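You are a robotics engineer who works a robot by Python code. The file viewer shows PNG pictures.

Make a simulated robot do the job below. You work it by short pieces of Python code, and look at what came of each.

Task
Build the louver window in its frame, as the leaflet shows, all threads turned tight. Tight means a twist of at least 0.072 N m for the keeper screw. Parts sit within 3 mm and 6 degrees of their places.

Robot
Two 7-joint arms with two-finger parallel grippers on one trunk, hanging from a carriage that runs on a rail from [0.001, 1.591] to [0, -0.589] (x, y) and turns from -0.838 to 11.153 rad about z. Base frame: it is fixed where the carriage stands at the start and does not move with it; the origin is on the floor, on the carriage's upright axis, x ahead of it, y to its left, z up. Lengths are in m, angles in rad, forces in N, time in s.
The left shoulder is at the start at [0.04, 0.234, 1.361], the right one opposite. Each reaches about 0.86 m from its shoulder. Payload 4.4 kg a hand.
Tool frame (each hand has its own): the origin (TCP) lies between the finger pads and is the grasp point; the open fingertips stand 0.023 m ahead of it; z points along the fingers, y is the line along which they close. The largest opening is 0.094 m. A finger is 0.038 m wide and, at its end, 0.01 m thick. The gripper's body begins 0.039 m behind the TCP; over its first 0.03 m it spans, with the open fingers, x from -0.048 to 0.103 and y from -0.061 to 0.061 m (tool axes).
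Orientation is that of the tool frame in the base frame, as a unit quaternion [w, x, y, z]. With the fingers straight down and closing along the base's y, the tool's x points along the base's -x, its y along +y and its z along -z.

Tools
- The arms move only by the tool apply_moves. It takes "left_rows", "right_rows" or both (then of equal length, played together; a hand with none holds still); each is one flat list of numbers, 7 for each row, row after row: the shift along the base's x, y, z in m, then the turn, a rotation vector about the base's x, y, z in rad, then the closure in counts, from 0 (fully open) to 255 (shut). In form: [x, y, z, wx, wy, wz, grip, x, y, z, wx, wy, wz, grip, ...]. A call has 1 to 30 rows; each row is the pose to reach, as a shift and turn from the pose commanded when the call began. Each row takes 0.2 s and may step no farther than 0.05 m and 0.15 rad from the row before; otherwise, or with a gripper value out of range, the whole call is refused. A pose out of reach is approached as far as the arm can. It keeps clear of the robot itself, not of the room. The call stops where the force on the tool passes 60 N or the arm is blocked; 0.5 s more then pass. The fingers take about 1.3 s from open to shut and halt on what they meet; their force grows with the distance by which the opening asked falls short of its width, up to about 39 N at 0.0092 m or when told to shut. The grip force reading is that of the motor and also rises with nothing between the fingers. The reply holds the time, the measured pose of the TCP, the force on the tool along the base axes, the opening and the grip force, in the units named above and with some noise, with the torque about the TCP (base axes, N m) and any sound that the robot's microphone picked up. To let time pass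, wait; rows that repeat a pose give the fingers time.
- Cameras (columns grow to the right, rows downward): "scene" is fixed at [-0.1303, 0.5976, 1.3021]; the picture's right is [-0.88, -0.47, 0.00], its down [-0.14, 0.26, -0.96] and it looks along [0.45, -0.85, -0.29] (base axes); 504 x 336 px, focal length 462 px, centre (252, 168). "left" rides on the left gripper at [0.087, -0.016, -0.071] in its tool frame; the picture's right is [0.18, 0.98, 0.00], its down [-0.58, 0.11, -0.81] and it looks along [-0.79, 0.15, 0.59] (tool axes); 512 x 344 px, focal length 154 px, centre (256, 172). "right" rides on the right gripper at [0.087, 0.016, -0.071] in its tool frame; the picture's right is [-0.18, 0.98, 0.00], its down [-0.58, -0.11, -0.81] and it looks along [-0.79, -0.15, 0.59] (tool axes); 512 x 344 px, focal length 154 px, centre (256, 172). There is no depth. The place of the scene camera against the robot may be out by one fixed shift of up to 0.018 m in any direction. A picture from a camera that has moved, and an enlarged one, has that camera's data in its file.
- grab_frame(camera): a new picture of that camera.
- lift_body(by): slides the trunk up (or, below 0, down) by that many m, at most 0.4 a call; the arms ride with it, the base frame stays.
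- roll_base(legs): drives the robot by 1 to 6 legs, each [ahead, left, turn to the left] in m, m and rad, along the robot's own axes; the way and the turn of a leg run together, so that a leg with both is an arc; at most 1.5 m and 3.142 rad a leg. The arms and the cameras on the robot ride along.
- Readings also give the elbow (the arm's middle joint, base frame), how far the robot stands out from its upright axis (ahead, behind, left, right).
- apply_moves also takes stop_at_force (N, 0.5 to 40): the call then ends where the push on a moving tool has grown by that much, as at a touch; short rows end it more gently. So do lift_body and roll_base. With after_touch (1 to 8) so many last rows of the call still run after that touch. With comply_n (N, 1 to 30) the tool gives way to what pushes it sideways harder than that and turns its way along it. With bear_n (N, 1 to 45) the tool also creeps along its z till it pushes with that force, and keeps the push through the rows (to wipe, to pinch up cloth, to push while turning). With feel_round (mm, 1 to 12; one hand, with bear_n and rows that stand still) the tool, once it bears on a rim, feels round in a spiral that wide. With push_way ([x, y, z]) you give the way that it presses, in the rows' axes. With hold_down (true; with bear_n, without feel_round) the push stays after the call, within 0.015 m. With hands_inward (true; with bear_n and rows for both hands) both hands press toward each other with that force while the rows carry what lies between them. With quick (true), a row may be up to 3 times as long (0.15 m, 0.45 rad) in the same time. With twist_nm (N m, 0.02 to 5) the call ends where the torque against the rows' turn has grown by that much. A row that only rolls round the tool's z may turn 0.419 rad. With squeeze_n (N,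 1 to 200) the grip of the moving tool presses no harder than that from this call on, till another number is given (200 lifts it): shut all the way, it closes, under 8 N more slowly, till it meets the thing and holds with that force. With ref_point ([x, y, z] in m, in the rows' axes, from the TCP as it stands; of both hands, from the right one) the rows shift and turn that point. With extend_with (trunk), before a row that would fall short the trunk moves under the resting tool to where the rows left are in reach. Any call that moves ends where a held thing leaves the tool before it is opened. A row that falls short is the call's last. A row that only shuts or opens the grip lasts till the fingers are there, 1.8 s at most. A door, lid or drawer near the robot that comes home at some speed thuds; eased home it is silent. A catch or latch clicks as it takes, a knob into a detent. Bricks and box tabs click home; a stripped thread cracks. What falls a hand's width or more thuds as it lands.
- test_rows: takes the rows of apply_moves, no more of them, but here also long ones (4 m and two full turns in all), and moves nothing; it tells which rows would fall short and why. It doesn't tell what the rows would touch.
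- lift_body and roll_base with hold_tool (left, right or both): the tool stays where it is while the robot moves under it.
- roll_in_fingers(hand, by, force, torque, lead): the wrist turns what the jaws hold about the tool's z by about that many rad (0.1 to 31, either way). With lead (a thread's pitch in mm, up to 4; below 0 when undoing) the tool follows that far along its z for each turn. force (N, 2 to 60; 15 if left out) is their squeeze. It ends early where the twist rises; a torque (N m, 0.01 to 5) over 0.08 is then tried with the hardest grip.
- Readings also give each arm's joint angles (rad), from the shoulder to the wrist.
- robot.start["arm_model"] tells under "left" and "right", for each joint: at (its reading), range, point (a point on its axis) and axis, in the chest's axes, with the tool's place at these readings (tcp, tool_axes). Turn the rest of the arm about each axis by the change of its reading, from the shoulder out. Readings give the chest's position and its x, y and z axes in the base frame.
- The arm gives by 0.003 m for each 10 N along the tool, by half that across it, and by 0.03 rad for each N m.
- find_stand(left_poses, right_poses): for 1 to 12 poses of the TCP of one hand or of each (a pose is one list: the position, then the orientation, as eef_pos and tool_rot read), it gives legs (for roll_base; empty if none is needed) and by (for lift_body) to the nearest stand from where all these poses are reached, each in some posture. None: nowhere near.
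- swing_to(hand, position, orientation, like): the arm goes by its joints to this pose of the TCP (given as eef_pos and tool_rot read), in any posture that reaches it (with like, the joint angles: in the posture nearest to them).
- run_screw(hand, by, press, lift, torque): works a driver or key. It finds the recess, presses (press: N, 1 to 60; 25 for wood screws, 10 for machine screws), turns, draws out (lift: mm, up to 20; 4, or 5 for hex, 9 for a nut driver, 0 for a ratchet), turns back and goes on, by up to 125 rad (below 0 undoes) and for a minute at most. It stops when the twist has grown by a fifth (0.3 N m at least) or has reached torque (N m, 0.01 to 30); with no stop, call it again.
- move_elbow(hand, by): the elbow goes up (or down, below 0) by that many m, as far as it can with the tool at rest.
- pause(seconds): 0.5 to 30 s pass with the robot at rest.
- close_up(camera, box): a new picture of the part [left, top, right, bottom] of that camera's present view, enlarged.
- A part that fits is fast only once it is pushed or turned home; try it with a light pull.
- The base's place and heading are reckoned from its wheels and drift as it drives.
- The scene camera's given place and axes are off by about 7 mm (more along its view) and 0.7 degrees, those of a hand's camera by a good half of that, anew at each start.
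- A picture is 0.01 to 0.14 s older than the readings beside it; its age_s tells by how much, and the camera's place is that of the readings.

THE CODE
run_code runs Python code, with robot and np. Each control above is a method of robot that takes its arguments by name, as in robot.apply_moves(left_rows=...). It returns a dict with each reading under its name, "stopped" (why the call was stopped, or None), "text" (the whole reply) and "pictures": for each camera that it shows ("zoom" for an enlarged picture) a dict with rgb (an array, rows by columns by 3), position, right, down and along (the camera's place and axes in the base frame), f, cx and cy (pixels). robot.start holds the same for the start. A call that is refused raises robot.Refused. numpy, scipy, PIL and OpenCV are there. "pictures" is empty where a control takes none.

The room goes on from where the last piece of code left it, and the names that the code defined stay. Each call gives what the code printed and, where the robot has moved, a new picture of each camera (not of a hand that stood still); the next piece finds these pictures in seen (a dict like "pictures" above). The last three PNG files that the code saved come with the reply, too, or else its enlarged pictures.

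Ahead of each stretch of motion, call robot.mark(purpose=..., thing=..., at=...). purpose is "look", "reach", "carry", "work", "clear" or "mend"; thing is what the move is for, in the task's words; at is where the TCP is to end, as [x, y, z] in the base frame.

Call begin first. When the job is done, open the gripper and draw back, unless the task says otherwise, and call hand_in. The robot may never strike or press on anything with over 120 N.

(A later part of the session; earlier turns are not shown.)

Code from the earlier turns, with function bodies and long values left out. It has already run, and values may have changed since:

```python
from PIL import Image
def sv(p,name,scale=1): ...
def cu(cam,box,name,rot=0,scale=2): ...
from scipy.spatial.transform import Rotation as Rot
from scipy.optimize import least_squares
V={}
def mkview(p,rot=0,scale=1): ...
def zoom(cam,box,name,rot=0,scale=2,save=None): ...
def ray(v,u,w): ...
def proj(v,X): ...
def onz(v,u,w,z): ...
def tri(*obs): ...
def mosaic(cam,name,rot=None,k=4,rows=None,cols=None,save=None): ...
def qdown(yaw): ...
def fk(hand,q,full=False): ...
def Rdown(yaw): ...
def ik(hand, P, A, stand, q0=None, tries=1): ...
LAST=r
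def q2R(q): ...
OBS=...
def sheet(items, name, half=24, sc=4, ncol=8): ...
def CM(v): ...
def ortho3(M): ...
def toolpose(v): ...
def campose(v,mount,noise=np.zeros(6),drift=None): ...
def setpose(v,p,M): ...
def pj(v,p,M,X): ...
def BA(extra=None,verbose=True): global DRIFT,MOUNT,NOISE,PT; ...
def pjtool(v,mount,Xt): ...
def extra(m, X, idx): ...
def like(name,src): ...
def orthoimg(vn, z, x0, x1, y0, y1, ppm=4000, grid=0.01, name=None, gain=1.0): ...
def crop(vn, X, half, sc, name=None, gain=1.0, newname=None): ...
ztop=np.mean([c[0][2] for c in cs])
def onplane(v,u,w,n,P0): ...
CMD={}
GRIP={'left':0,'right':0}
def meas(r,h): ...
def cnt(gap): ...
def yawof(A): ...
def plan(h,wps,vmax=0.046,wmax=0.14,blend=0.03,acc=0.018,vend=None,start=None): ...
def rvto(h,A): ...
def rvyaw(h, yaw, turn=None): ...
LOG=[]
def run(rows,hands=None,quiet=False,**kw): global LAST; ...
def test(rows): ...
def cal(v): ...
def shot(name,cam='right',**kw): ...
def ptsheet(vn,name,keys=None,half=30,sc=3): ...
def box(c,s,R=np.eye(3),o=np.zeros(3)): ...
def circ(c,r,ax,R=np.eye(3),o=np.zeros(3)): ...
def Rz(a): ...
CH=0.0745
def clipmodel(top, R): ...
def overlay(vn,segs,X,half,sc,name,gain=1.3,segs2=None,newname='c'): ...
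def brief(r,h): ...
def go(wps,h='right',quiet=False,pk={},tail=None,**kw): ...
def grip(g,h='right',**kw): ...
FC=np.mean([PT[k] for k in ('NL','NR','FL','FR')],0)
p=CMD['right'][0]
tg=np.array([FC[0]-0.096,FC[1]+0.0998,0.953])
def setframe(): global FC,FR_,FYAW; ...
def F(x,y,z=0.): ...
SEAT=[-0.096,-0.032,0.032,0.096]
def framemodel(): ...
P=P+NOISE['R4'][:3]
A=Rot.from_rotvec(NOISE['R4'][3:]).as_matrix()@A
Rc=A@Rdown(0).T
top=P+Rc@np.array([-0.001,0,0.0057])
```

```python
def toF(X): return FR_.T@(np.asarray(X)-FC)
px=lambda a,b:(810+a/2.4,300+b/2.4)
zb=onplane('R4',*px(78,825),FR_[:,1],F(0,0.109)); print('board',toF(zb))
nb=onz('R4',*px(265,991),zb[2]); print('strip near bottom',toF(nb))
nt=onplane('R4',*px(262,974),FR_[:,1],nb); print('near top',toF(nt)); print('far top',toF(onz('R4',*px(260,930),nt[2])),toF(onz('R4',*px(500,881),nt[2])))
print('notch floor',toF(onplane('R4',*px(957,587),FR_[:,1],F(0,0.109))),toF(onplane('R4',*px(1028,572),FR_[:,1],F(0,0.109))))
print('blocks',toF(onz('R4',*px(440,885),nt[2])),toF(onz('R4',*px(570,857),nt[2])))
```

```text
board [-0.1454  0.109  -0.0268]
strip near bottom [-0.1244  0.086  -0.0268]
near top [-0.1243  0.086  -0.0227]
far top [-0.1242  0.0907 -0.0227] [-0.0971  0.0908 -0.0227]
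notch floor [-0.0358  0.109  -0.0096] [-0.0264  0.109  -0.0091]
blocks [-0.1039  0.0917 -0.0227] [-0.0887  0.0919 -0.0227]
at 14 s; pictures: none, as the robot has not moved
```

```python
p=CMD['right'][0]+np.array([-0.0007,0.0017,0])
rows=np.array([np.r_[p-CMD['right'][0]+[0,0,-d],0,0,0,255] for d in (0.002,0.007,0.012,0.017,0.022,0.027,0.031,0.0335,0.0355)])
r=run({'right':rows},stop_at_force=5)
v=shot('R5',rows=[1],cols=[1,2]); overlay('R5',framemodel(),(512,172),(250,170),2.4,'a.png',1.8)
v=cal(zoom('scene',[255,146,297,174],'s',save='b.png'))
```

```text
STOPPED: stopped in row 4 (right hand): the force on the tool changed by as much as was asked; the commanded pose now lies on the row's line, as far along as the tool got
R t=15.7 pos [ 0.4678 -0.6862  0.9456] yaw 1.5680 tilt [-0.0028  0.0028] err [0. 0. 0.] F [0.3, -0.2, 1.1] T [0.0, 0.02, -0.01] gap 0.0135 gf 23.0 elbow [ 0.41 -0.97  1.26] q [ 0.44  1.33 -1.15  2.12  0.97 -1.14 -0.11] chest z 1.3619
   > stopped in row 4 (right hand): the force on the tool changed by as much as was asked; the commanded pose now lies on the row's line, as far along as the tool got
R5 tool [ 0.4675 -0.6867  0.945 ] yaw 1.5676 tilt [-0.0052  0.0006] err [-0.3 -0.5 -0.6]
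at 16 s; pictures: scene, right, a.png, b.png
```

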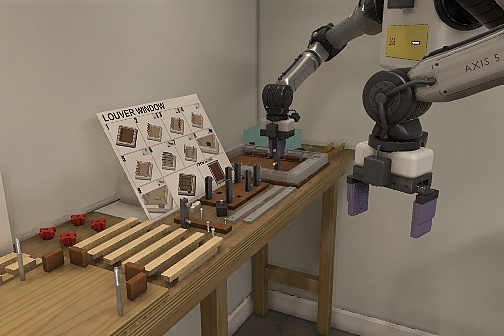

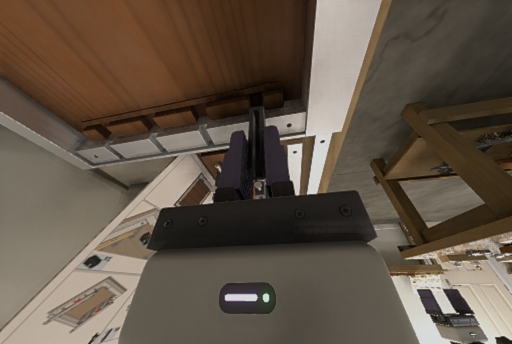

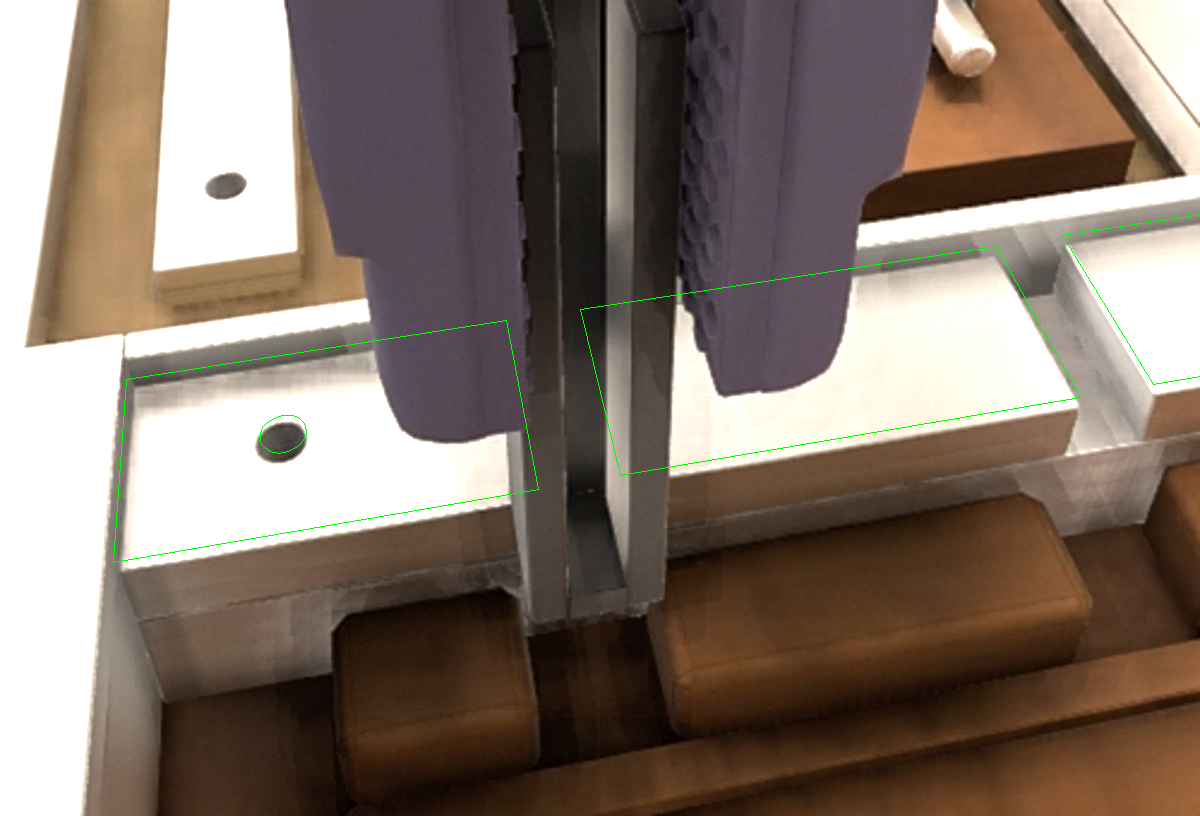

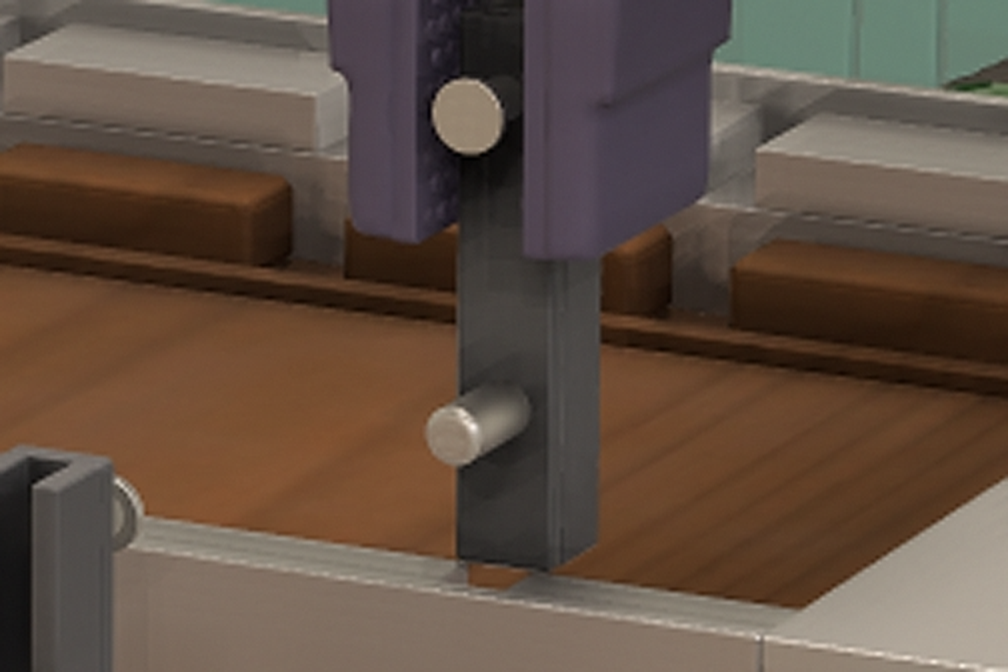

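```python
def run(rows,quiet=False,**kw):
    global LAST
    n=max(len(a) for a in rows.values()); rows={h:np.vstack([a,np.repeat(a[-1:],n-len(a),0)]) for h,a in rows.items()}
    base={h:CMD[h] for h in rows}; i=0; nch=int(np.ceil(n/30)); sz=int(np.ceil(n/nch))
    while i<n:
        args={}
        for h,a in rows.items():
            c=a[i:i+sz].copy()
            if i:
                prev=a[i-1]; c[:,:3]-=prev[:3]; c[:,3:6]=(Rot.from_rotvec(c[:,3:6])*Rot.from_rotvec(prev[3:6]).inv()).as_rotvec()
            args[h+'_rows']=[float(x) for x in c.ravel()]
        r=robot.apply_moves(**args,**kw); LAST=r; LOG.append(r); j=min(i+sz,n)-1
        for h,a in rows.items():
            row=a[j]
            if r['stopped']:   # the commanded pose lies on the rows' line, as far along as the tool got
                P,A=meas(r,h); full=np.vstack([np.r_[np.zeros(6),GRIP[h]],a[:j+1]]); t=np.linspace(0,len(full)-1,200*len(full))
                d=np.stack([np.interp(t,np.arange(len(full)),full[:,k]) for k in range(7)],1)
                e=np.linalg.norm(d[:,:3]+base[h][0]-P,axis=1)**2+(0.1*(Rot.from_rotvec(d[:,3:6])*Rot.from_matrix(base[h][1]@A.T)).magnitude())**2
                row=d[np.argmin(e)]
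            CMD[h]=(base[h][0]+row[:3],Rot.from_rotvec(row[3:6]).as_matrix()@base[h][1]); GRIP[h]=float(row[6])
            if 'bear_n' in kw or 'comply_n' in kw: CMD[h]=meas(r,h)
        if r['stopped']: break
        i+=sz
    if not quiet:
        for h in rows: brief(r,h)
    return r
CMD['right']=(np.array([0.4685,-0.6861,0.9456]),Rdown(np.pi/2))
def down(z,dxy=(0,0),f=5,h='right',step=0.005,lift=0.0,rv=(0,0,0),**kw):
    z0=CMD[h][0][2]; rows=[]
    if lift or np.any(dxy) or np.any(rv): rows.append([dxy[0],dxy[1],lift,*rv,GRIP[h]])
    n=int(np.ceil((z0+lift-z)/step))
    for zz in np.linspace(z0+lift,z,n+1)[1:]: rows.append([dxy[0],dxy[1],zz-z0,*rv,GRIP[h]])
    return run({h:np.array(rows)},stop_at_force=f,**kw)
r=down(0.9165,(0.0002,-0.0013),lift=0.0005)
v=shot('R5',rows=[1],cols=[1,2]); overlay('R5',framemodel(),(512,172),(250,170),2.4,'a.png',1.8)
v=cal(zoom('scene',[255,146,297,174],'s',save='b.png'))
```

```text
R t=17.9 pos [ 0.4686 -0.6876  0.9191] yaw 1.5680 tilt [-0.0071 -0.0014] err [-0.1 -0.2  0. ] F [1.2, -2.1, -0.7] T [-0.09, -0.04, 0.0] gap 0.0135 gf 22.5 elbow [ 0.41 -0.96  1.25] q [ 0.41  1.28 -1.17  2.06  0.92 -1.11 -0.11] chest z 1.362
   > stopped in row 7 (right hand): the force on the tool changed by as much as was asked; the commanded pose now lies on the row's line, as far along as the tool got
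R5 tool [ 0.4687 -0.6887  0.918 ] yaw 1.5695 tilt [-0.0075 -0.0008] err [-0.  -1.3 -1.1]
at 18 s; pictures: scene, right, a.png, b.png
```

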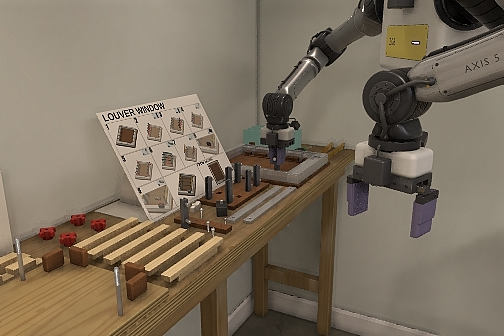

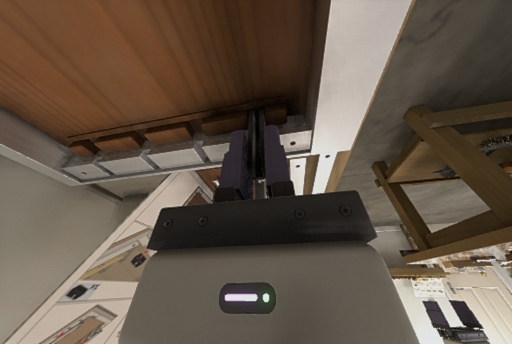

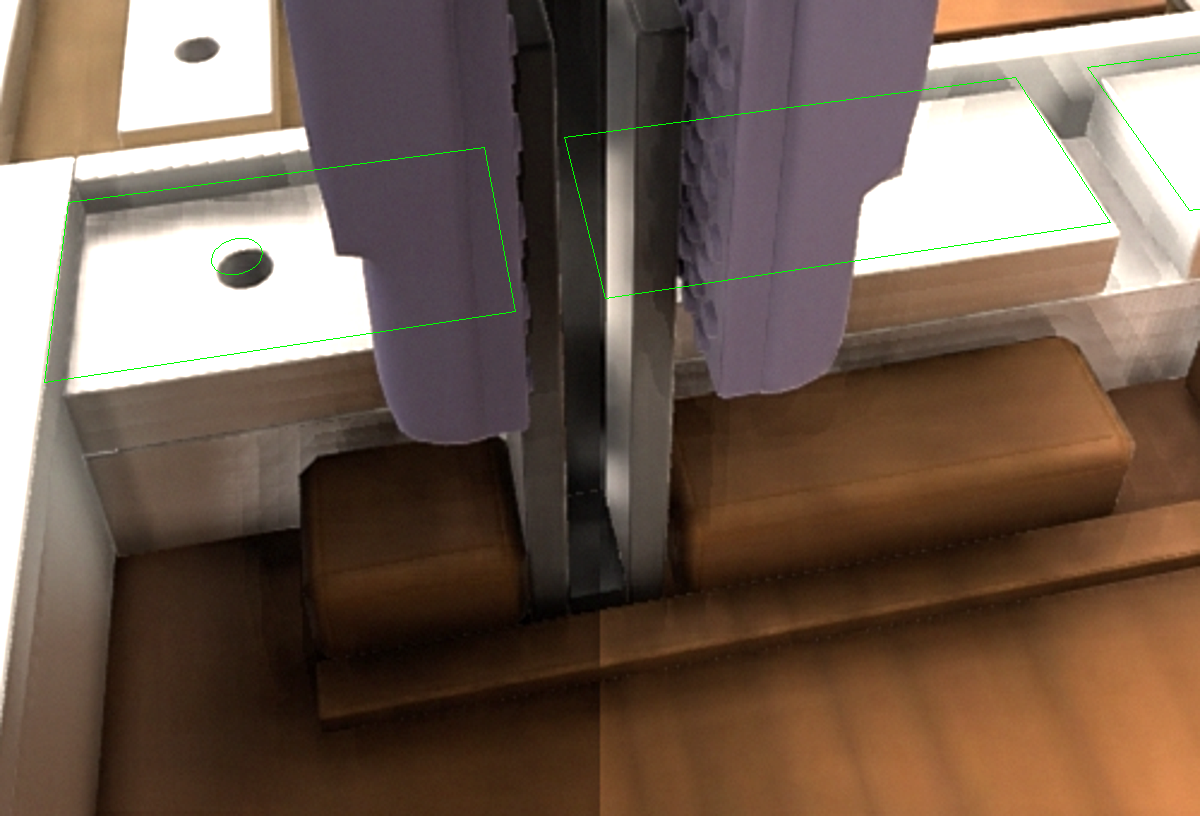

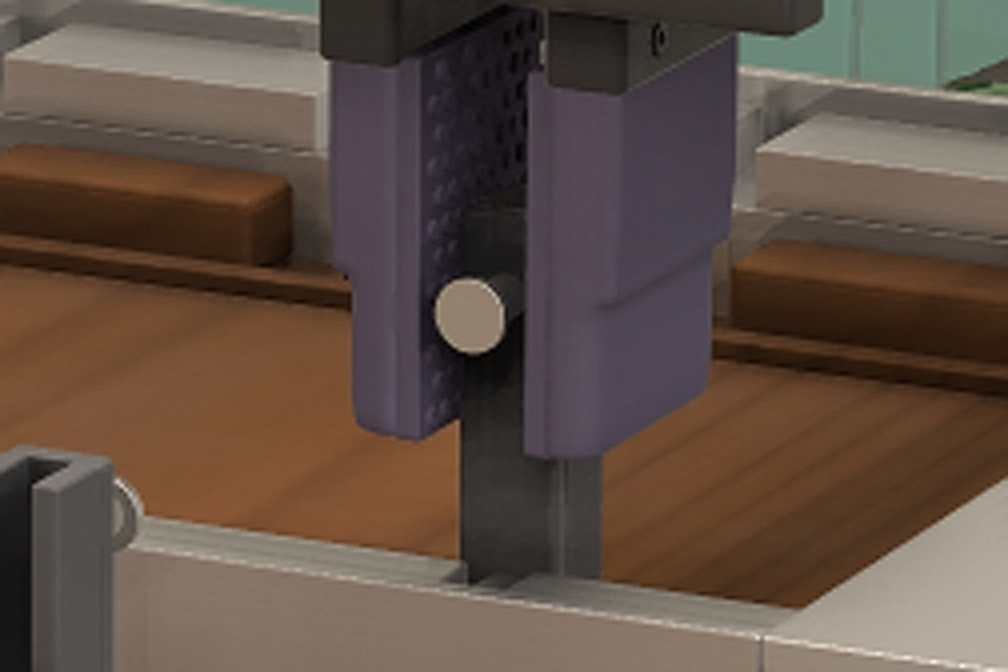

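```python
G34=cnt(0.034)
def release(g,to,h='right',n=2,**kw):
    # open, then draw straight up and go on along the way points
    rows0=np.array([[0,0,0,0,0,0,g]],float); GRIP0=GRIP[h]; GRIP[h]=g
    rows=plan(h,to,**kw); GRIP[h]=GRIP0
    return np.vstack([rows0,rows])
p=CMD['right'][0]
robot.mark(purpose='clear',thing='louver clip',at=[p[0],p[1],0.97])
r=grip(G34)
B=np.array([0.5080,-0.2434,0.909])
robot.mark(purpose='reach',thing='louver clip',at=list(B))
r=go([([p[0],p[1],0.985],None,None),([B[0],B[1],0.975],rvyaw('right',2.765),None),(B+[0,0,0.043],None,None)],pk=dict(blend=0.022,vend=0.012))
v=shot('R6'); overlay('R6',clipmodel([B[0],B[1],ztop],Rz(2.765)),(1020,580),(150,160),3,'a.png',1.4)
v=cal(zoom('scene',[255,146,297,174],'s')); overlay('s',clipmodel(F(-0.096,0.1003,-0.0268+CH),Rz(np.pi/2)),(504,336),(500,330),1,'b.png',1.2)
```

```text
R t=18.6 pos [ 0.4674 -0.6864  0.9191] yaw 1.5680 tilt [0.0014 0.0014] err [-1.3  1.   0. ] F [-0.8, -0.6, 0.5] T [0.04, 0.0, 0.04] gap 0.034 gf 0.1 elbow [ 0.41 -0.96  1.24] q [ 0.41  1.29 -1.17  2.06  0.93 -1.1  -0.12] chest z 1.362
   > left_mean force: [0.12, -0.02, -0.08]
   > right_mean force: [0.21, -0.8, -0.43]
R t=21.9 pos [ 0.5068 -0.2462  0.9513] yaw 2.7633 tilt [-0.0023 -0.0016] err [-1.2 -2.8 -0.7] F [0.4, -0.6, 0.1] T [-0.01, 0.01, -0.01] gap 0.034 gf 0.0 elbow [ 0.45 -0.56  1.17] q [ 1.    0.18 -1.31  1.12  1.01 -1.45 -1.28] chest z 1.362
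R6 tool [ 0.5069 -0.2449  0.9505] yaw 2.7632 tilt [-0.0023 -0.0028] err [-1.1 -1.5 -1.5]
at 22 s; pictures: scene, right, a.png, b.png
```

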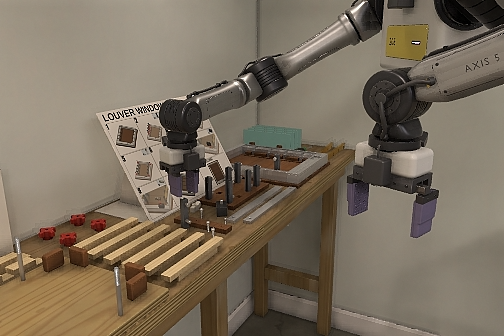

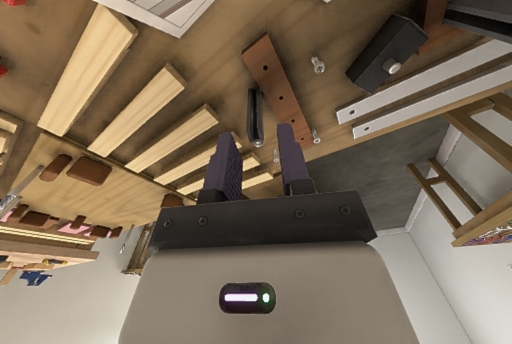

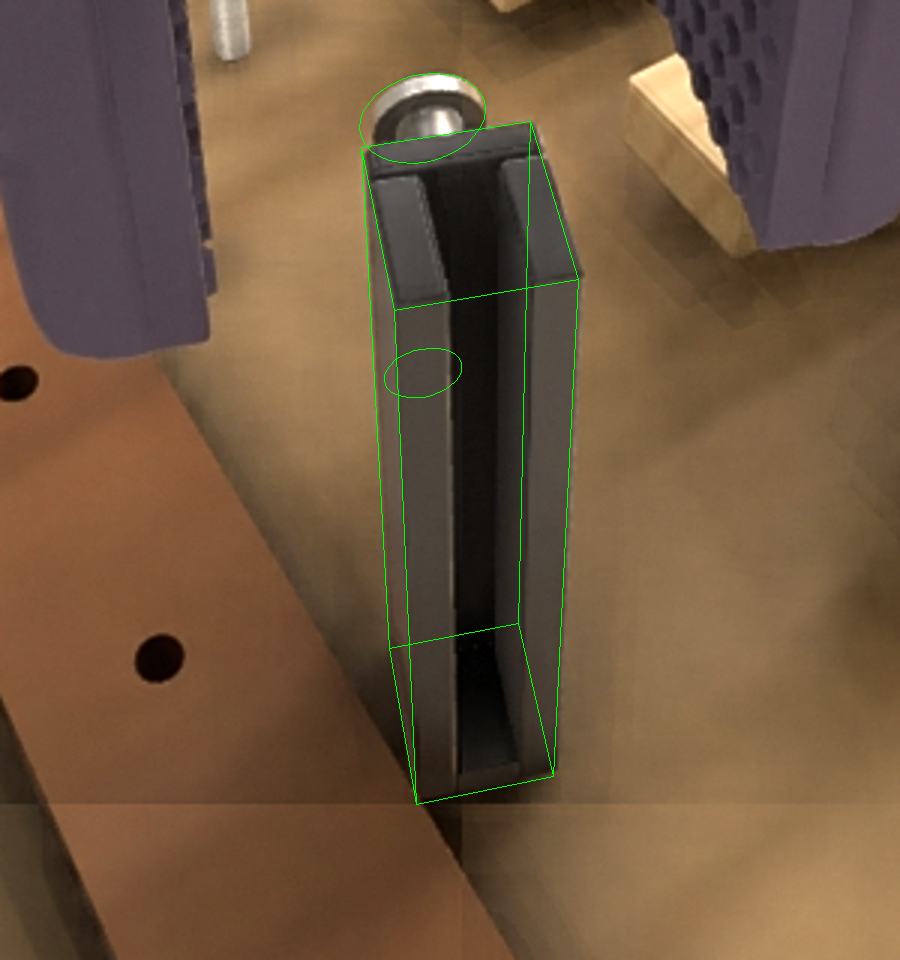

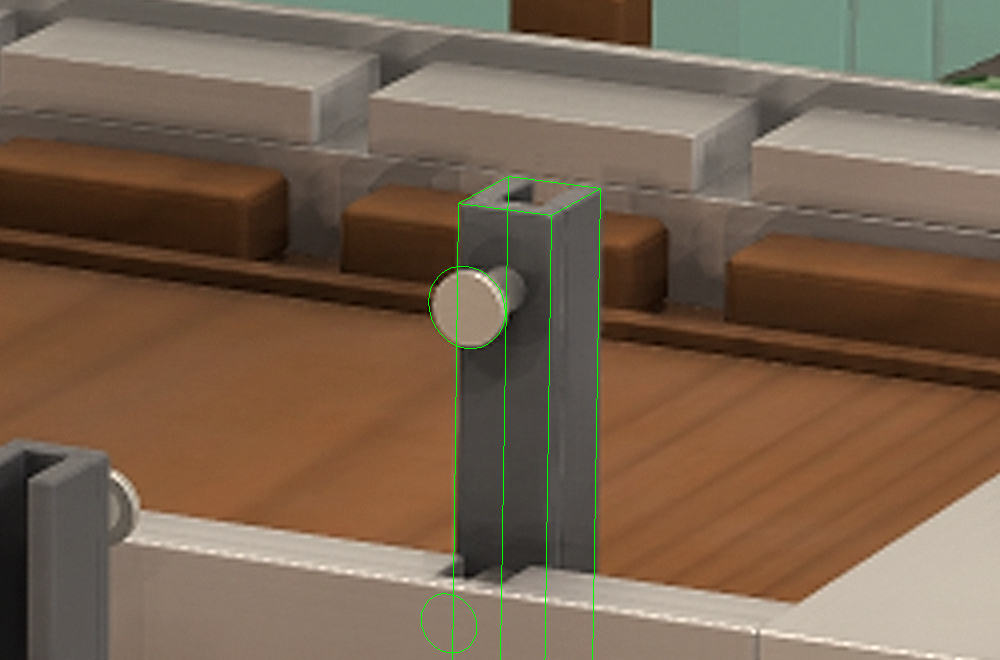

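```python
CMD['right']=(CMD['right'][0]+np.array([-0.0008,-0.0012,-0.0005]),CMD['right'][1])
r=go([(B+[0.0002,0.0004,0],None,None)],pk=dict(acc=0.008),tail=255)
def toseat(i,side,turn=None,zc=1.005,zh=0.953):
    tg=F(SEAT[i],side*0.0998); tg[2]=zh; p=CMD['right'][0]
    robot.mark(purpose='carry',thing='louver clip',at=[tg[0],tg[1],0.9187])
    return go([([p[0],p[1],zc],None,None),([tg[0],tg[1],zc+0.01],rvyaw('right',np.pi/2+FYAW,turn),None),(tg,None,None)],pk=dict(blend=0.025,vend=0.008))
if 0.012<r['right_finger_gap']<0.015: r=toseat(1,1); shot('R7')
```

```text
R t=24.3 pos [ 0.5083 -0.2429  0.9087] yaw 2.7676 tilt [-0.0004 -0.002 ] err [ 0.1  0.1 -0.3] F [0.1, -0.2, 0.0] T [0.0, -0.03, 0.03] gap 0.0135 gf 23.8 elbow [ 0.43 -0.55  1.15] q [ 0.96  0.13 -1.32  0.98  0.98 -1.36 -1.35] chest z 1.362
R t=28.0 pos [ 0.5308 -0.6891  0.9532] yaw 1.5694 tilt [ 0.0028 -0.    ] err [-1.4 -0.7  0.2] F [-0.9, -0.3, 0.1] T [0.02, 0.05, -0.04] gap 0.0135 gf 24.0 elbow [ 0.42 -0.96  1.26] q [ 0.48  1.3  -1.06  1.96  1.1  -1.17 -0.3 ] chest z 1.3621
R7 tool [ 0.5322 -0.688   0.9529] yaw 1.5709 tilt [0.0012 0.0011] err [ 0.   0.4 -0.1]
at 28 s; pictures: scene, right, 268_zoom.png, 269_zoom.png, 270_zoom.png
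```

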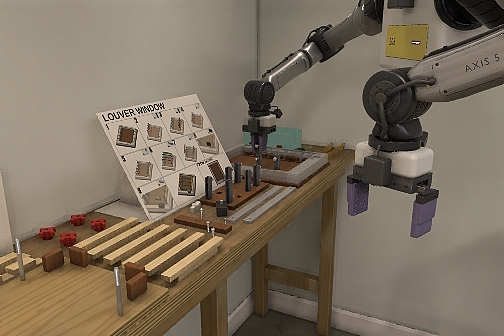

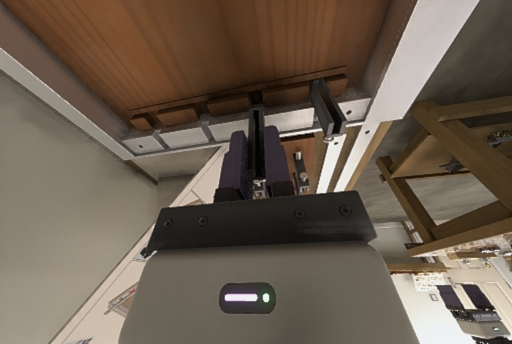

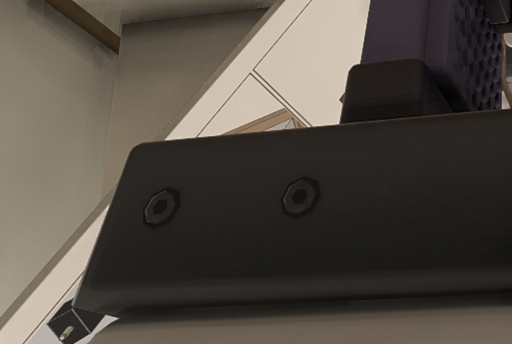

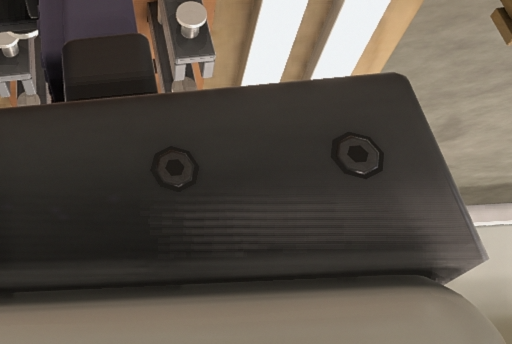

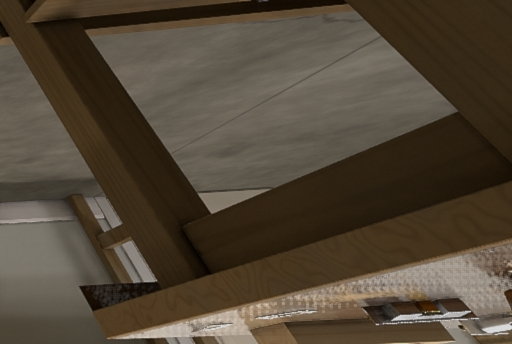

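```python
from scipy.ndimage import map_coordinates, gaussian_filter
def occluded(X,o,boxes):
    occ=np.zeros(len(X),bool)
    for c,s,R in boxes:
        a=(o-c)@R; b=(X-c)@R; d=b-a; d[np.abs(d)<1e-12]=1e-12
        t1=(-np.array(s)/2-a)/d; t2=(np.array(s)/2-a)/d
        tn=np.minimum(t1,t2).max(1); tf=np.maximum(t1,t2).min(1)
        occ|=(tn<tf)&(tn<0.995)&(tf>0)
    return occ
def handboxes(P,A,gap):
    bs=[(P+A@np.array([0,sg*(gap/2+0.008),-0.008]),[0.042,0.019,0.066],A) for sg in (1,-1)]
    bs+=[(P+A@np.array([0,sg*(gap/2+0.012),-0.034]),[0.044,0.026,0.016],A) for sg in (1,-1)]
    return bs+[(P+A@np.array([0,0,-0.09]),[0.058,0.104,0.106],A)]
def sample(segs,ds=0.002,trim=0.001):
    X=[];T=[]
    for s in segs:
        s=np.asarray(s)
        for a,b in zip(s[:-1],s[1:]):
            L=np.linalg.norm(b-a)
            if L<0.002: X.append((a+b)/2); T.append((b-a)/L); continue
            for t in np.linspace(trim,L-trim,max(1,int(L/ds))) if L>2.5*trim else [L/2]: X.append(a+(b-a)*t/L); T.append((b-a)/L)
    return np.array(X),np.array(T)
def edgefit(v,X,T,projf,x0,sig,rng=(10,5,3,2),minG=2.0,pxs=0.7):
    """projf(x,X)->pixels. Fits x so that the sampled edges lie on picture edges."""
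    if 'G' not in v: v['G']=gaussian_filter(np.log(np.asarray(v['im']).astype(np.float32)+12),(0.8,0.8,0))*100
    G=v['G']; x=np.array(x0,float); sig=np.array(sig,float); W,H=(504,336) if v['cam']=='scene' else (512,344)
    for R in rng:
        uv=projf(x,X); t=projf(x,X+T*1e-4)-uv; t/=np.linalg.norm(t,axis=1)[:,None]; n=np.stack([-t[:,1],t[:,0]],1)
        ss=np.arange(-R-1,R+1.01,0.25); prof=0
        for k in (-3,-1.5,0,1.5,3):
            q=uv[:,None]+n[:,None]*ss[None,:,None]+t[:,None]*k-0.5
            prof=prof+np.stack([map_coordinates(G[...,c],[q[...,1],q[...,0]],order=1,mode='nearest') for c in range(3)],-1)/5
        g=np.linalg.norm(prof[:,4:]-prof[:,:-4],axis=-1)/np.sqrt(3); sg=ss[2:-2]
        j=(g*np.exp(-0.5*(sg/R)**2)).argmax(1); gm=g[np.arange(len(g)),j]; tgt=uv+n*sg[j][:,None]
        ok=(gm>minG)&(j>0)&(j<len(sg)-1)&(tgt[:,0]>5)&(tgt[:,1]>5)&(tgt[:,0]<v['w']-5)&(tgt[:,1]<v['h']-5)
        if v.get('tiled',True): ok&=(np.abs((tgt[:,0]+W/2)%W-W/2)>3)&(np.abs((tgt[:,1]+H/2)%H-H/2)>3)
        f=lambda x:np.r_[((projf(x,X[ok])-tgt[ok])*n[ok]).sum(1)/pxs/2,(x-x0)/sig]
        s=least_squares(f,x,x_scale=sig,loss='cauchy',f_scale=max(0.7,R/4)); x=s.x
    e=s.fun[:ok.sum()]*pxs*2
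    return x,'n=%d/%d med|e|=%.2fpx inl=%.2f'%(ok.sum(),len(X),np.median(np.abs(e)),(np.abs(e)<1).mean())
def railedges(sides=(1,-1),cam=None):
    segs=[]; e=[-0.145]+[x+d for x in SEAT for d in (-0.0046,0.0046)]+[0.145]
    for sg in sides:
        for k,(a,b) in enumerate(zip(e[::2],e[1::2])):
            segs.append(np.array([F(a,sg*0.109),F(b,sg*0.109)]))
            if k>0: segs.append(np.array([F(a,sg*0.109),F(a,sg*0.131)]))
            if k<4: segs.append(np.array([F(b,sg*0.109),F(b,sg*0.131)]))
        for x in (-0.128,0.128): segs+=circ([x,sg*0.122,0],0.0025,2,FR_,FC)
    return segs
WORLD=[]   # boxes that hide edges
def register(vn,segs,gap,extra_boxes=(),**kw):
    v=V[vn]; P,A=toolpose(v); X,T=sample(segs); p,M=campose(v,MOUNT[v['cam']])
    keep=~occluded(X,p,handboxes(P,A,gap)+WORLD+list(extra_boxes))&((X-p)@M[:,2]>0.03); X,T=X[keep],T[keep]
    x,info=edgefit(v,X,T,lambda x,X:pj(v,*campose(v,MOUNT[v['cam']],x),X),np.zeros(6),[0.0008]*3+[0.0015]*3,**kw)
    setpose(v,*campose(v,MOUNT[v['cam']],x)); v['tool']=(P+x[:3],Rot.from_rotvec(x[3:]).as_matrix()@A)
    print(vn,'registered',(x*1000).round(1),info,'tool',v['tool'][0]); return v['tool']
def clipbox(top,R): return (np.array(top)+R@np.array([0,0,-CH/2]),[0.0185,0.0165,CH+0.003],R)
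WORLD.append(clipbox(F(SEAT[0],0.1003,-0.0268+CH),Rz(np.pi/2)))
def heldbox(vn): 
    P,A=toolpose(V[vn]); return (P+A@np.array([0,0,0.03]),[0.022,0.018,0.082],A)
for vn in ('R4','R7'):
    P,A=register(vn,railedges((1,)),0.0135,[heldbox(vn)])
Rc=A@Rdown(0).T; top=P+Rc@np.array([0.0,0,0.0057])
overlay('R7',framemodel(),(1030,480),(170,190),3,'a.png',1.8,segs2=clipmodel(top,Rc))
v=cal(zoom('scene',[240,138,282,166],'s')); overlay('s',framemodel(),(504,336),(500,330),1,'b.png',1.2,segs2=clipmodel(top,Rc))
```

```text
R4 registered [ 1.   0.5  0.5 -0.2 -0.3 -0.8] n=239/241 med|e|=0.02px inl=0.99 tool [ 0.4691 -0.6883  0.9528]
R7 registered [-0.2 -0.1  0.3 -0.2 -0.5 -0.2] n=212/213 med|e|=0.23px inl=0.99 tool [ 0.532  -0.6881  0.9532]
at 28 s; pictures: a.png, b.png
```

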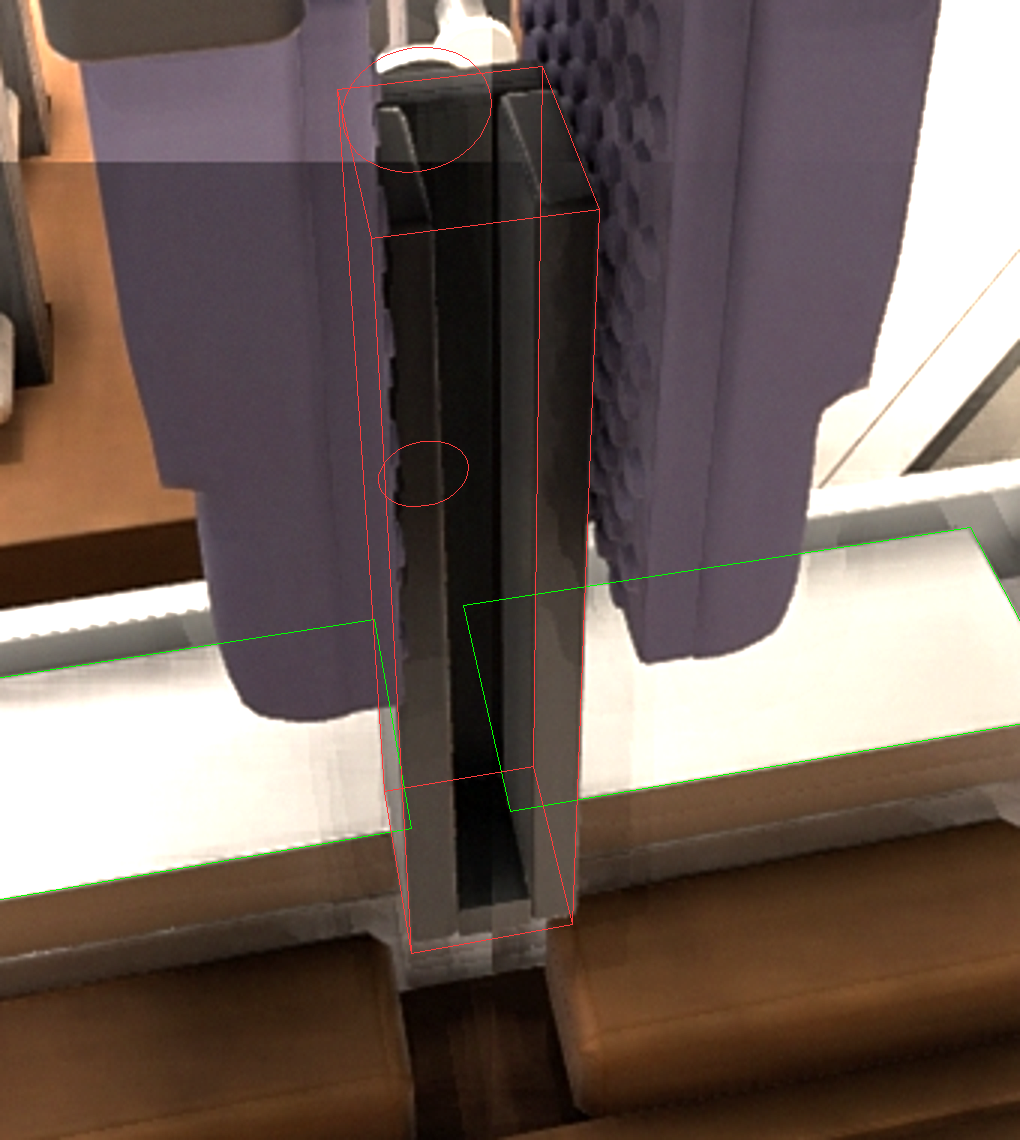

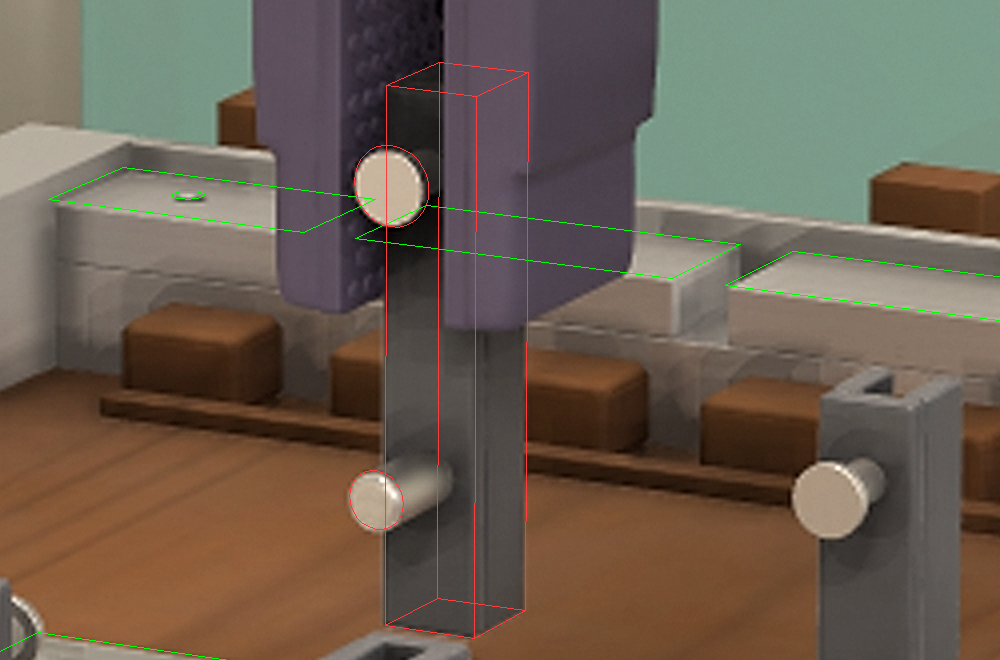

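```python
r=down(0.9165,(0.0002,-0.0009))
print(PT['aL'],PT['aR'],PT['stud'])
a=orthoimg('R1x',ztop,0.47,0.57,-0.60,-0.50,5000,gain=1.4); b=orthoimg('L1x',ztop,0.47,0.57,-0.44,-0.39,5000,gain=1.2)
im=Image.new('RGB',(a.width+b.width,a.height)); im.paste(b,(0,0)); im.paste(a,(b.width,0)); im.save('a.png')
```

```text
R t=30.6 pos [ 0.5322 -0.6889  0.9186] yaw 1.5708 tilt [ 0.0028 -0.    ] err [-0.2  0.4  0. ] F [0.7, 0.0, 0.1] T [-0.04, 0.04, -0.03] gap 0.0135 gf 23.7 elbow [ 0.42 -0.95  1.24] q [ 0.45  1.24 -1.08  1.88  1.06 -1.12 -0.32] chest z 1.3621
   > stopped in row 9 (right hand): the force on the tool changed by as much as was asked; the commanded pose now lies on the row's line, as far along as the tool got
[ 0.4262 -0.3359  0.8489] [ 0.4254 -0.5919  0.849 ] [ 0.4782 -0.3639  0.877 ]
at 31 s; pictures: scene, right, a.png
```

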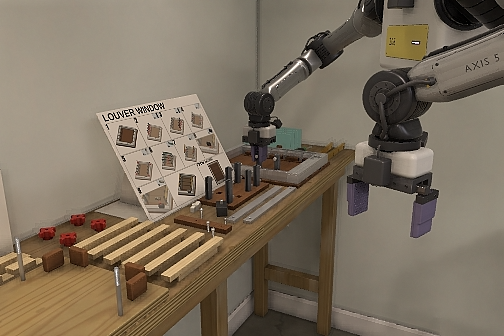

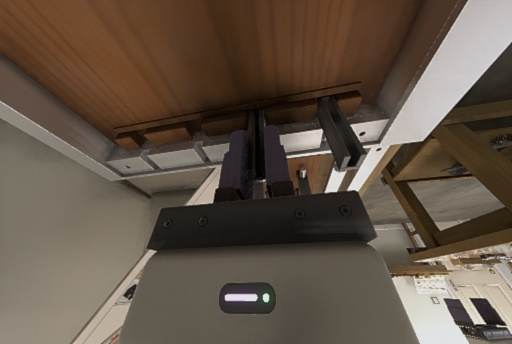

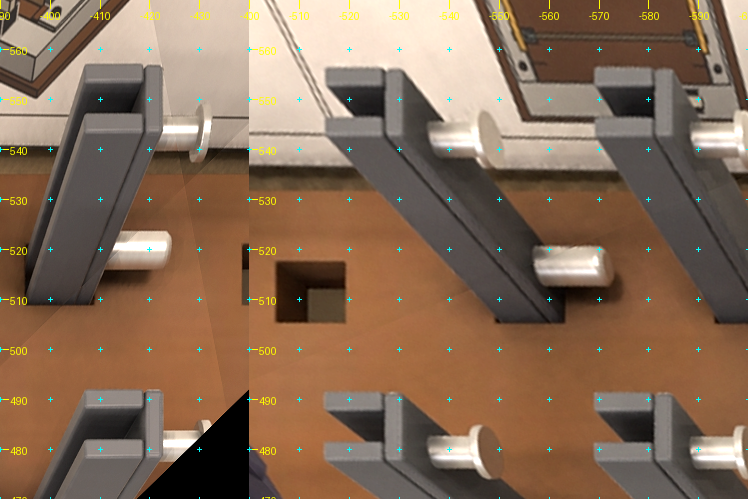

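```python
lb=tri(('R1',1074,543),('R4',1290,437)); print('leaflet bottom right',lb)
print('top right',onplane('S1',672,228,[0,1,0],[0,-0.617,0]),'top left',onplane('S1',75,345,[0,1,0],[0,-0.21,0]), 'bottom left',tri(('S1',408,1000),('L1',1116,523)))
print('edge pts',tri(('R1',1141,226),('R4',1745,0)), onplane('R1',1141,226,[1,0,-0.6],[0.58,0,0.84]), onplane('R4',1752,0,[1,0,-0.6],[0.58,0,0.84]),onplane('R1',1074,543,[1,0,-0.6],[0.58,0,0.84]))
p=CMD['right'][0]
RK={'f1':[0.4851,-0.4148],'b1':[0.5501,-0.4148],'f3':[0.4847,-0.5230],'b3':[0.5496,-0.5230],'f4':[0.4845,-0.5768],'b4':[0.5495,-0.5768]}
for k in ('f1','b1','f4'):
  for turn in (-1,1):
    B=np.r_[RK[k],0.909]; print(k,turn,end=' ')
    test({'right':plan('right',[([p[0],p[1],0.985],None,None),([B[0],B[1],0.975],rvyaw('right',-np.pi/2,turn),None),(B,None,None)],blend=0.022,vend=0.012)})
v=cal(zoom('scene',[200,60,320,140],'s',save='a.png'))
```

```text
leaflet bottom right (array([ 0.5777, -0.6383,  0.8604]), array([0.0029, 0.0029]))
top right [ 0.7198 -0.617   1.1068] top left [ 0.731  -0.21    1.1057] bottom left (array([ 0.5887, -0.2185,  0.8464]), array([0.0002, 0.0002]))
edge pts (array([ 0.7065, -0.6236,  1.005 ]), array([0.0113, 0.0113])) [ 0.69   -0.6342  1.0233] [ 0.6761 -0.6352  1.0002] [ 0.5839 -0.6356  0.8465]
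f1 -1 every row is in reach
f1 1 every row is in reach
b1 -1 every row is in reach
b1 1 right hand would fall short: row 25, 26, 27, 28 (row 25: joint 7 at its end (1 is at the shoulder); short by 0.004 m and 0.035 rad; another posture of the arm reaches the last pose; with extend_with the robot looks for a place from which the rows are in reach)
f4 -1 every row is in reach
f4 1 every row is in reach
at 31 s; pictures: scene, a.png
```

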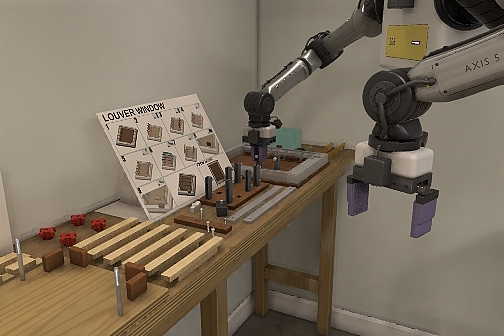

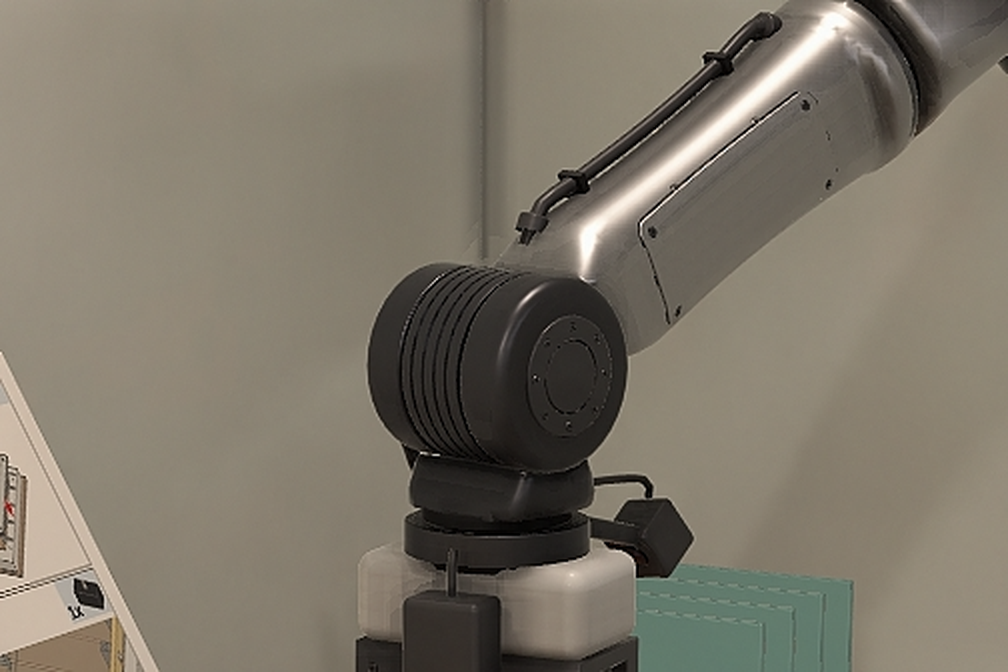

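```python
def letgo(thing='louver clip',g=G34):
    p=CMD['right'][0]; robot.mark(purpose='clear',thing=thing,at=[p[0],p[1],p[2]+0.05]); return grip(g,quiet=True)
def fetchclip(k,yaw,turn=None,off=(0,0),via=None):
    p=CMD['right'][0]; B=np.r_[np.array(RK[k])+off,0.909]
    robot.mark(purpose='reach',thing='louver clip',at=list(B))
    wps=[([p[0],p[1],0.985],None,None)]
    rv=rvyaw('right',yaw,turn)
    if via is not None: wps.append((via,rv*0.15,None))
    wps+=[([B[0],B[1],0.985],rv,None),(B,None,None)]
    return go(wps,pk=dict(blend=0.022,vend=0.007),tail=255)
letgo(); WORLD.append(clipbox(F(SEAT[1],0.1003,-0.0268+CH),Rz(np.pi/2)))
r=fetchclip('f1',-np.pi/2,-1)
v=shot('R8',rows=[0,1],cols=[1,2]); crop('R8',(512,250),(200,240),1.5,'a.png',1.4)
```

```text
R t=38.6 pos [ 0.4852 -0.4146  0.909 ] yaw -1.5708 tilt [0. 0.] err [0.1 0.2 0. ] F [0.3, 0.3, 0.2] T [0.01, 0.0, -0.02] gap 0.0137 gf 18.8 elbow [ 0.38 -0.73  1.06] q [ 0.45  0.42 -0.75  1.64  0.61 -1.69  2.87] chest z 1.3624
R8 tool [ 0.4857 -0.4139  0.908 ] yaw -1.5717 tilt [ 0.0016 -0.0002] err [ 0.6  0.9 -1. ]
at 39 s; pictures: scene, right, a.png
```

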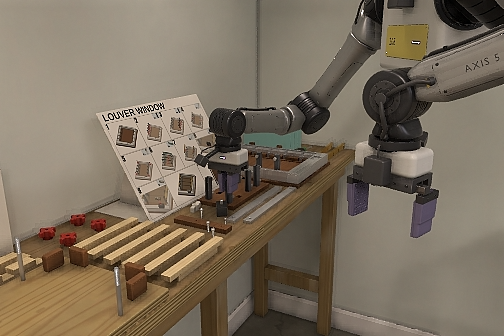

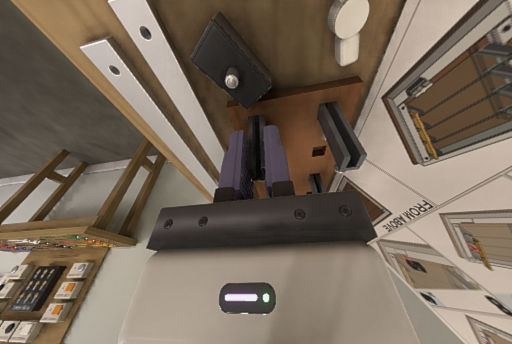

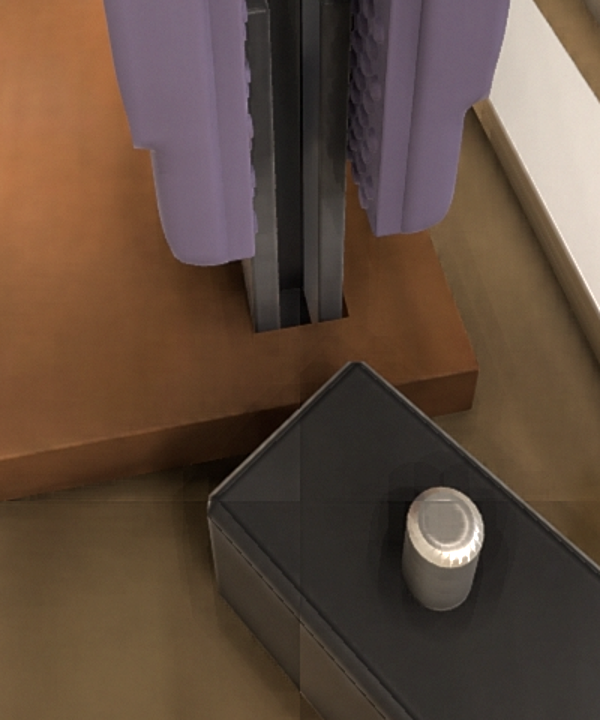

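```python
def seatcheck(i,side,off=0.0,name='RS'):
    shot(name); P,A=register(name,railedges((1,-1) if side<0 else (1,)),0.0135,[heldbox(name)])
    Rc=A@Rdown(0).T; top=P+Rc@np.array([off,0,0.0057]); bot=top+Rc@np.array([0,0,-0.06])
    if side<0: Rc=Rc@Rz(np.pi)
    a=overlay(name,framemodel(),(1030,490),(110,190),2,None,1.8,segs2=clipmodel(top,Rc))
    u,w=proj(V['S1'],top-[0,0,0.037]); S=V['S1']; u=(u-S['cx'])/S['f']*461.6+252; w=(w-S['cy'])/S['f']*461.6+168
    cal(zoom('scene',[u-24,w-16,u+24,w+16],'s')); b=overlay('s',framemodel(),(504,336),(250,330),1,None,1.2,segs2=clipmodel(top,Rc))
    im=Image.new('RGB',(a.width+b.width,a.height)); im.paste(a,(0,0)); im.paste(b,(a.width,0)); im.save('a.png')
    d=F(SEAT[i],side*0.0996)-bot; print('correction mm',(d[:2]*1000).round(2)); return d[:2]
r=toseat(2,1,turn=1); d=seatcheck(2,1)
```

```text
R t=44.9 pos [ 0.5968 -0.6872  0.9531] yaw 1.5666 tilt [0.0014 0.0014] err [0.6 1.4 0.1] F [0.2, -0.8, -1.0] T [-0.02, -0.01, 0.0] gap 0.0136 gf 24.7 elbow [ 0.43 -0.94  1.23] q [ 0.51  1.21 -0.96  1.74  1.17 -1.23 -0.49] chest z 1.3626
RS tool [ 0.5961 -0.6887  0.9521] yaw 1.5664 tilt [-0.0009  0.0027] err [-0.1 -0.1 -0.9]
RS registered [ 0.9  1.   0.9 -0.1 -0.3 -2.4] n=160/162 med|e|=0.24px inl=0.98 tool [ 0.597  -0.6878  0.953 ]
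correction mm [-0.65 -0.98]
at 45 s; pictures: scene, right, a.png
```

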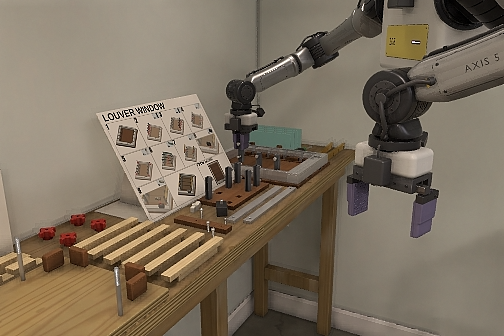

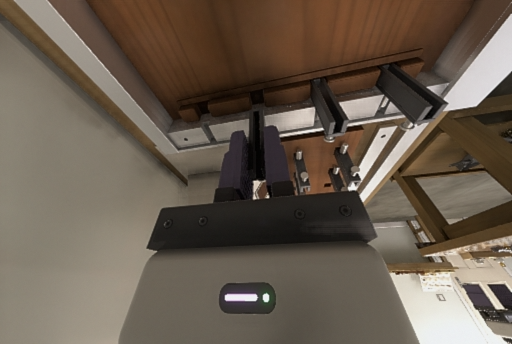

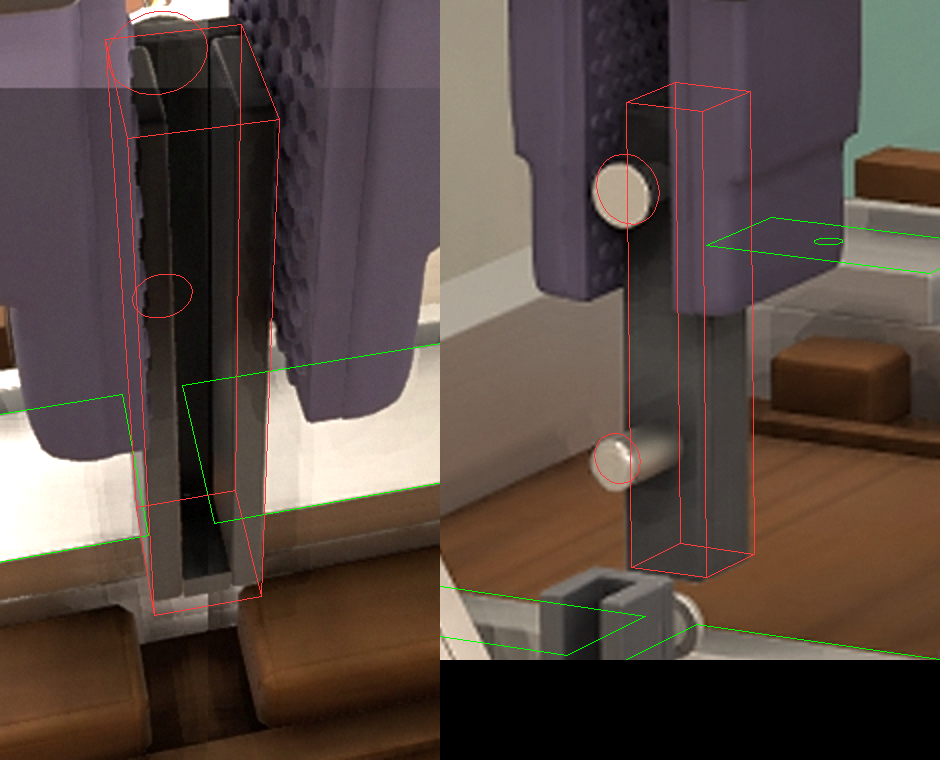

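```python
r=down(0.9165,(-0.0005,-0.0019))
```

```text
R t=47.5 pos [ 0.5981 -0.6897  0.9196] yaw 1.5666 tilt [0.0014 0.0014] err [ 2.4  0.8 -0. ] F [0.5, -0.2, 0.0] T [-0.03, 0.0, 0.01] gap 0.0136 gf 23.9 elbow [ 0.42 -0.93  1.22] q [ 0.48  1.16 -0.97  1.67  1.14 -1.18 -0.51] chest z 1.3626
   > stopped in row 9 (right hand): the force on the tool changed by as much as was asked; the commanded pose now lies on the row's line, as far along as the tool got
at 47 s; pictures: scene, right
```

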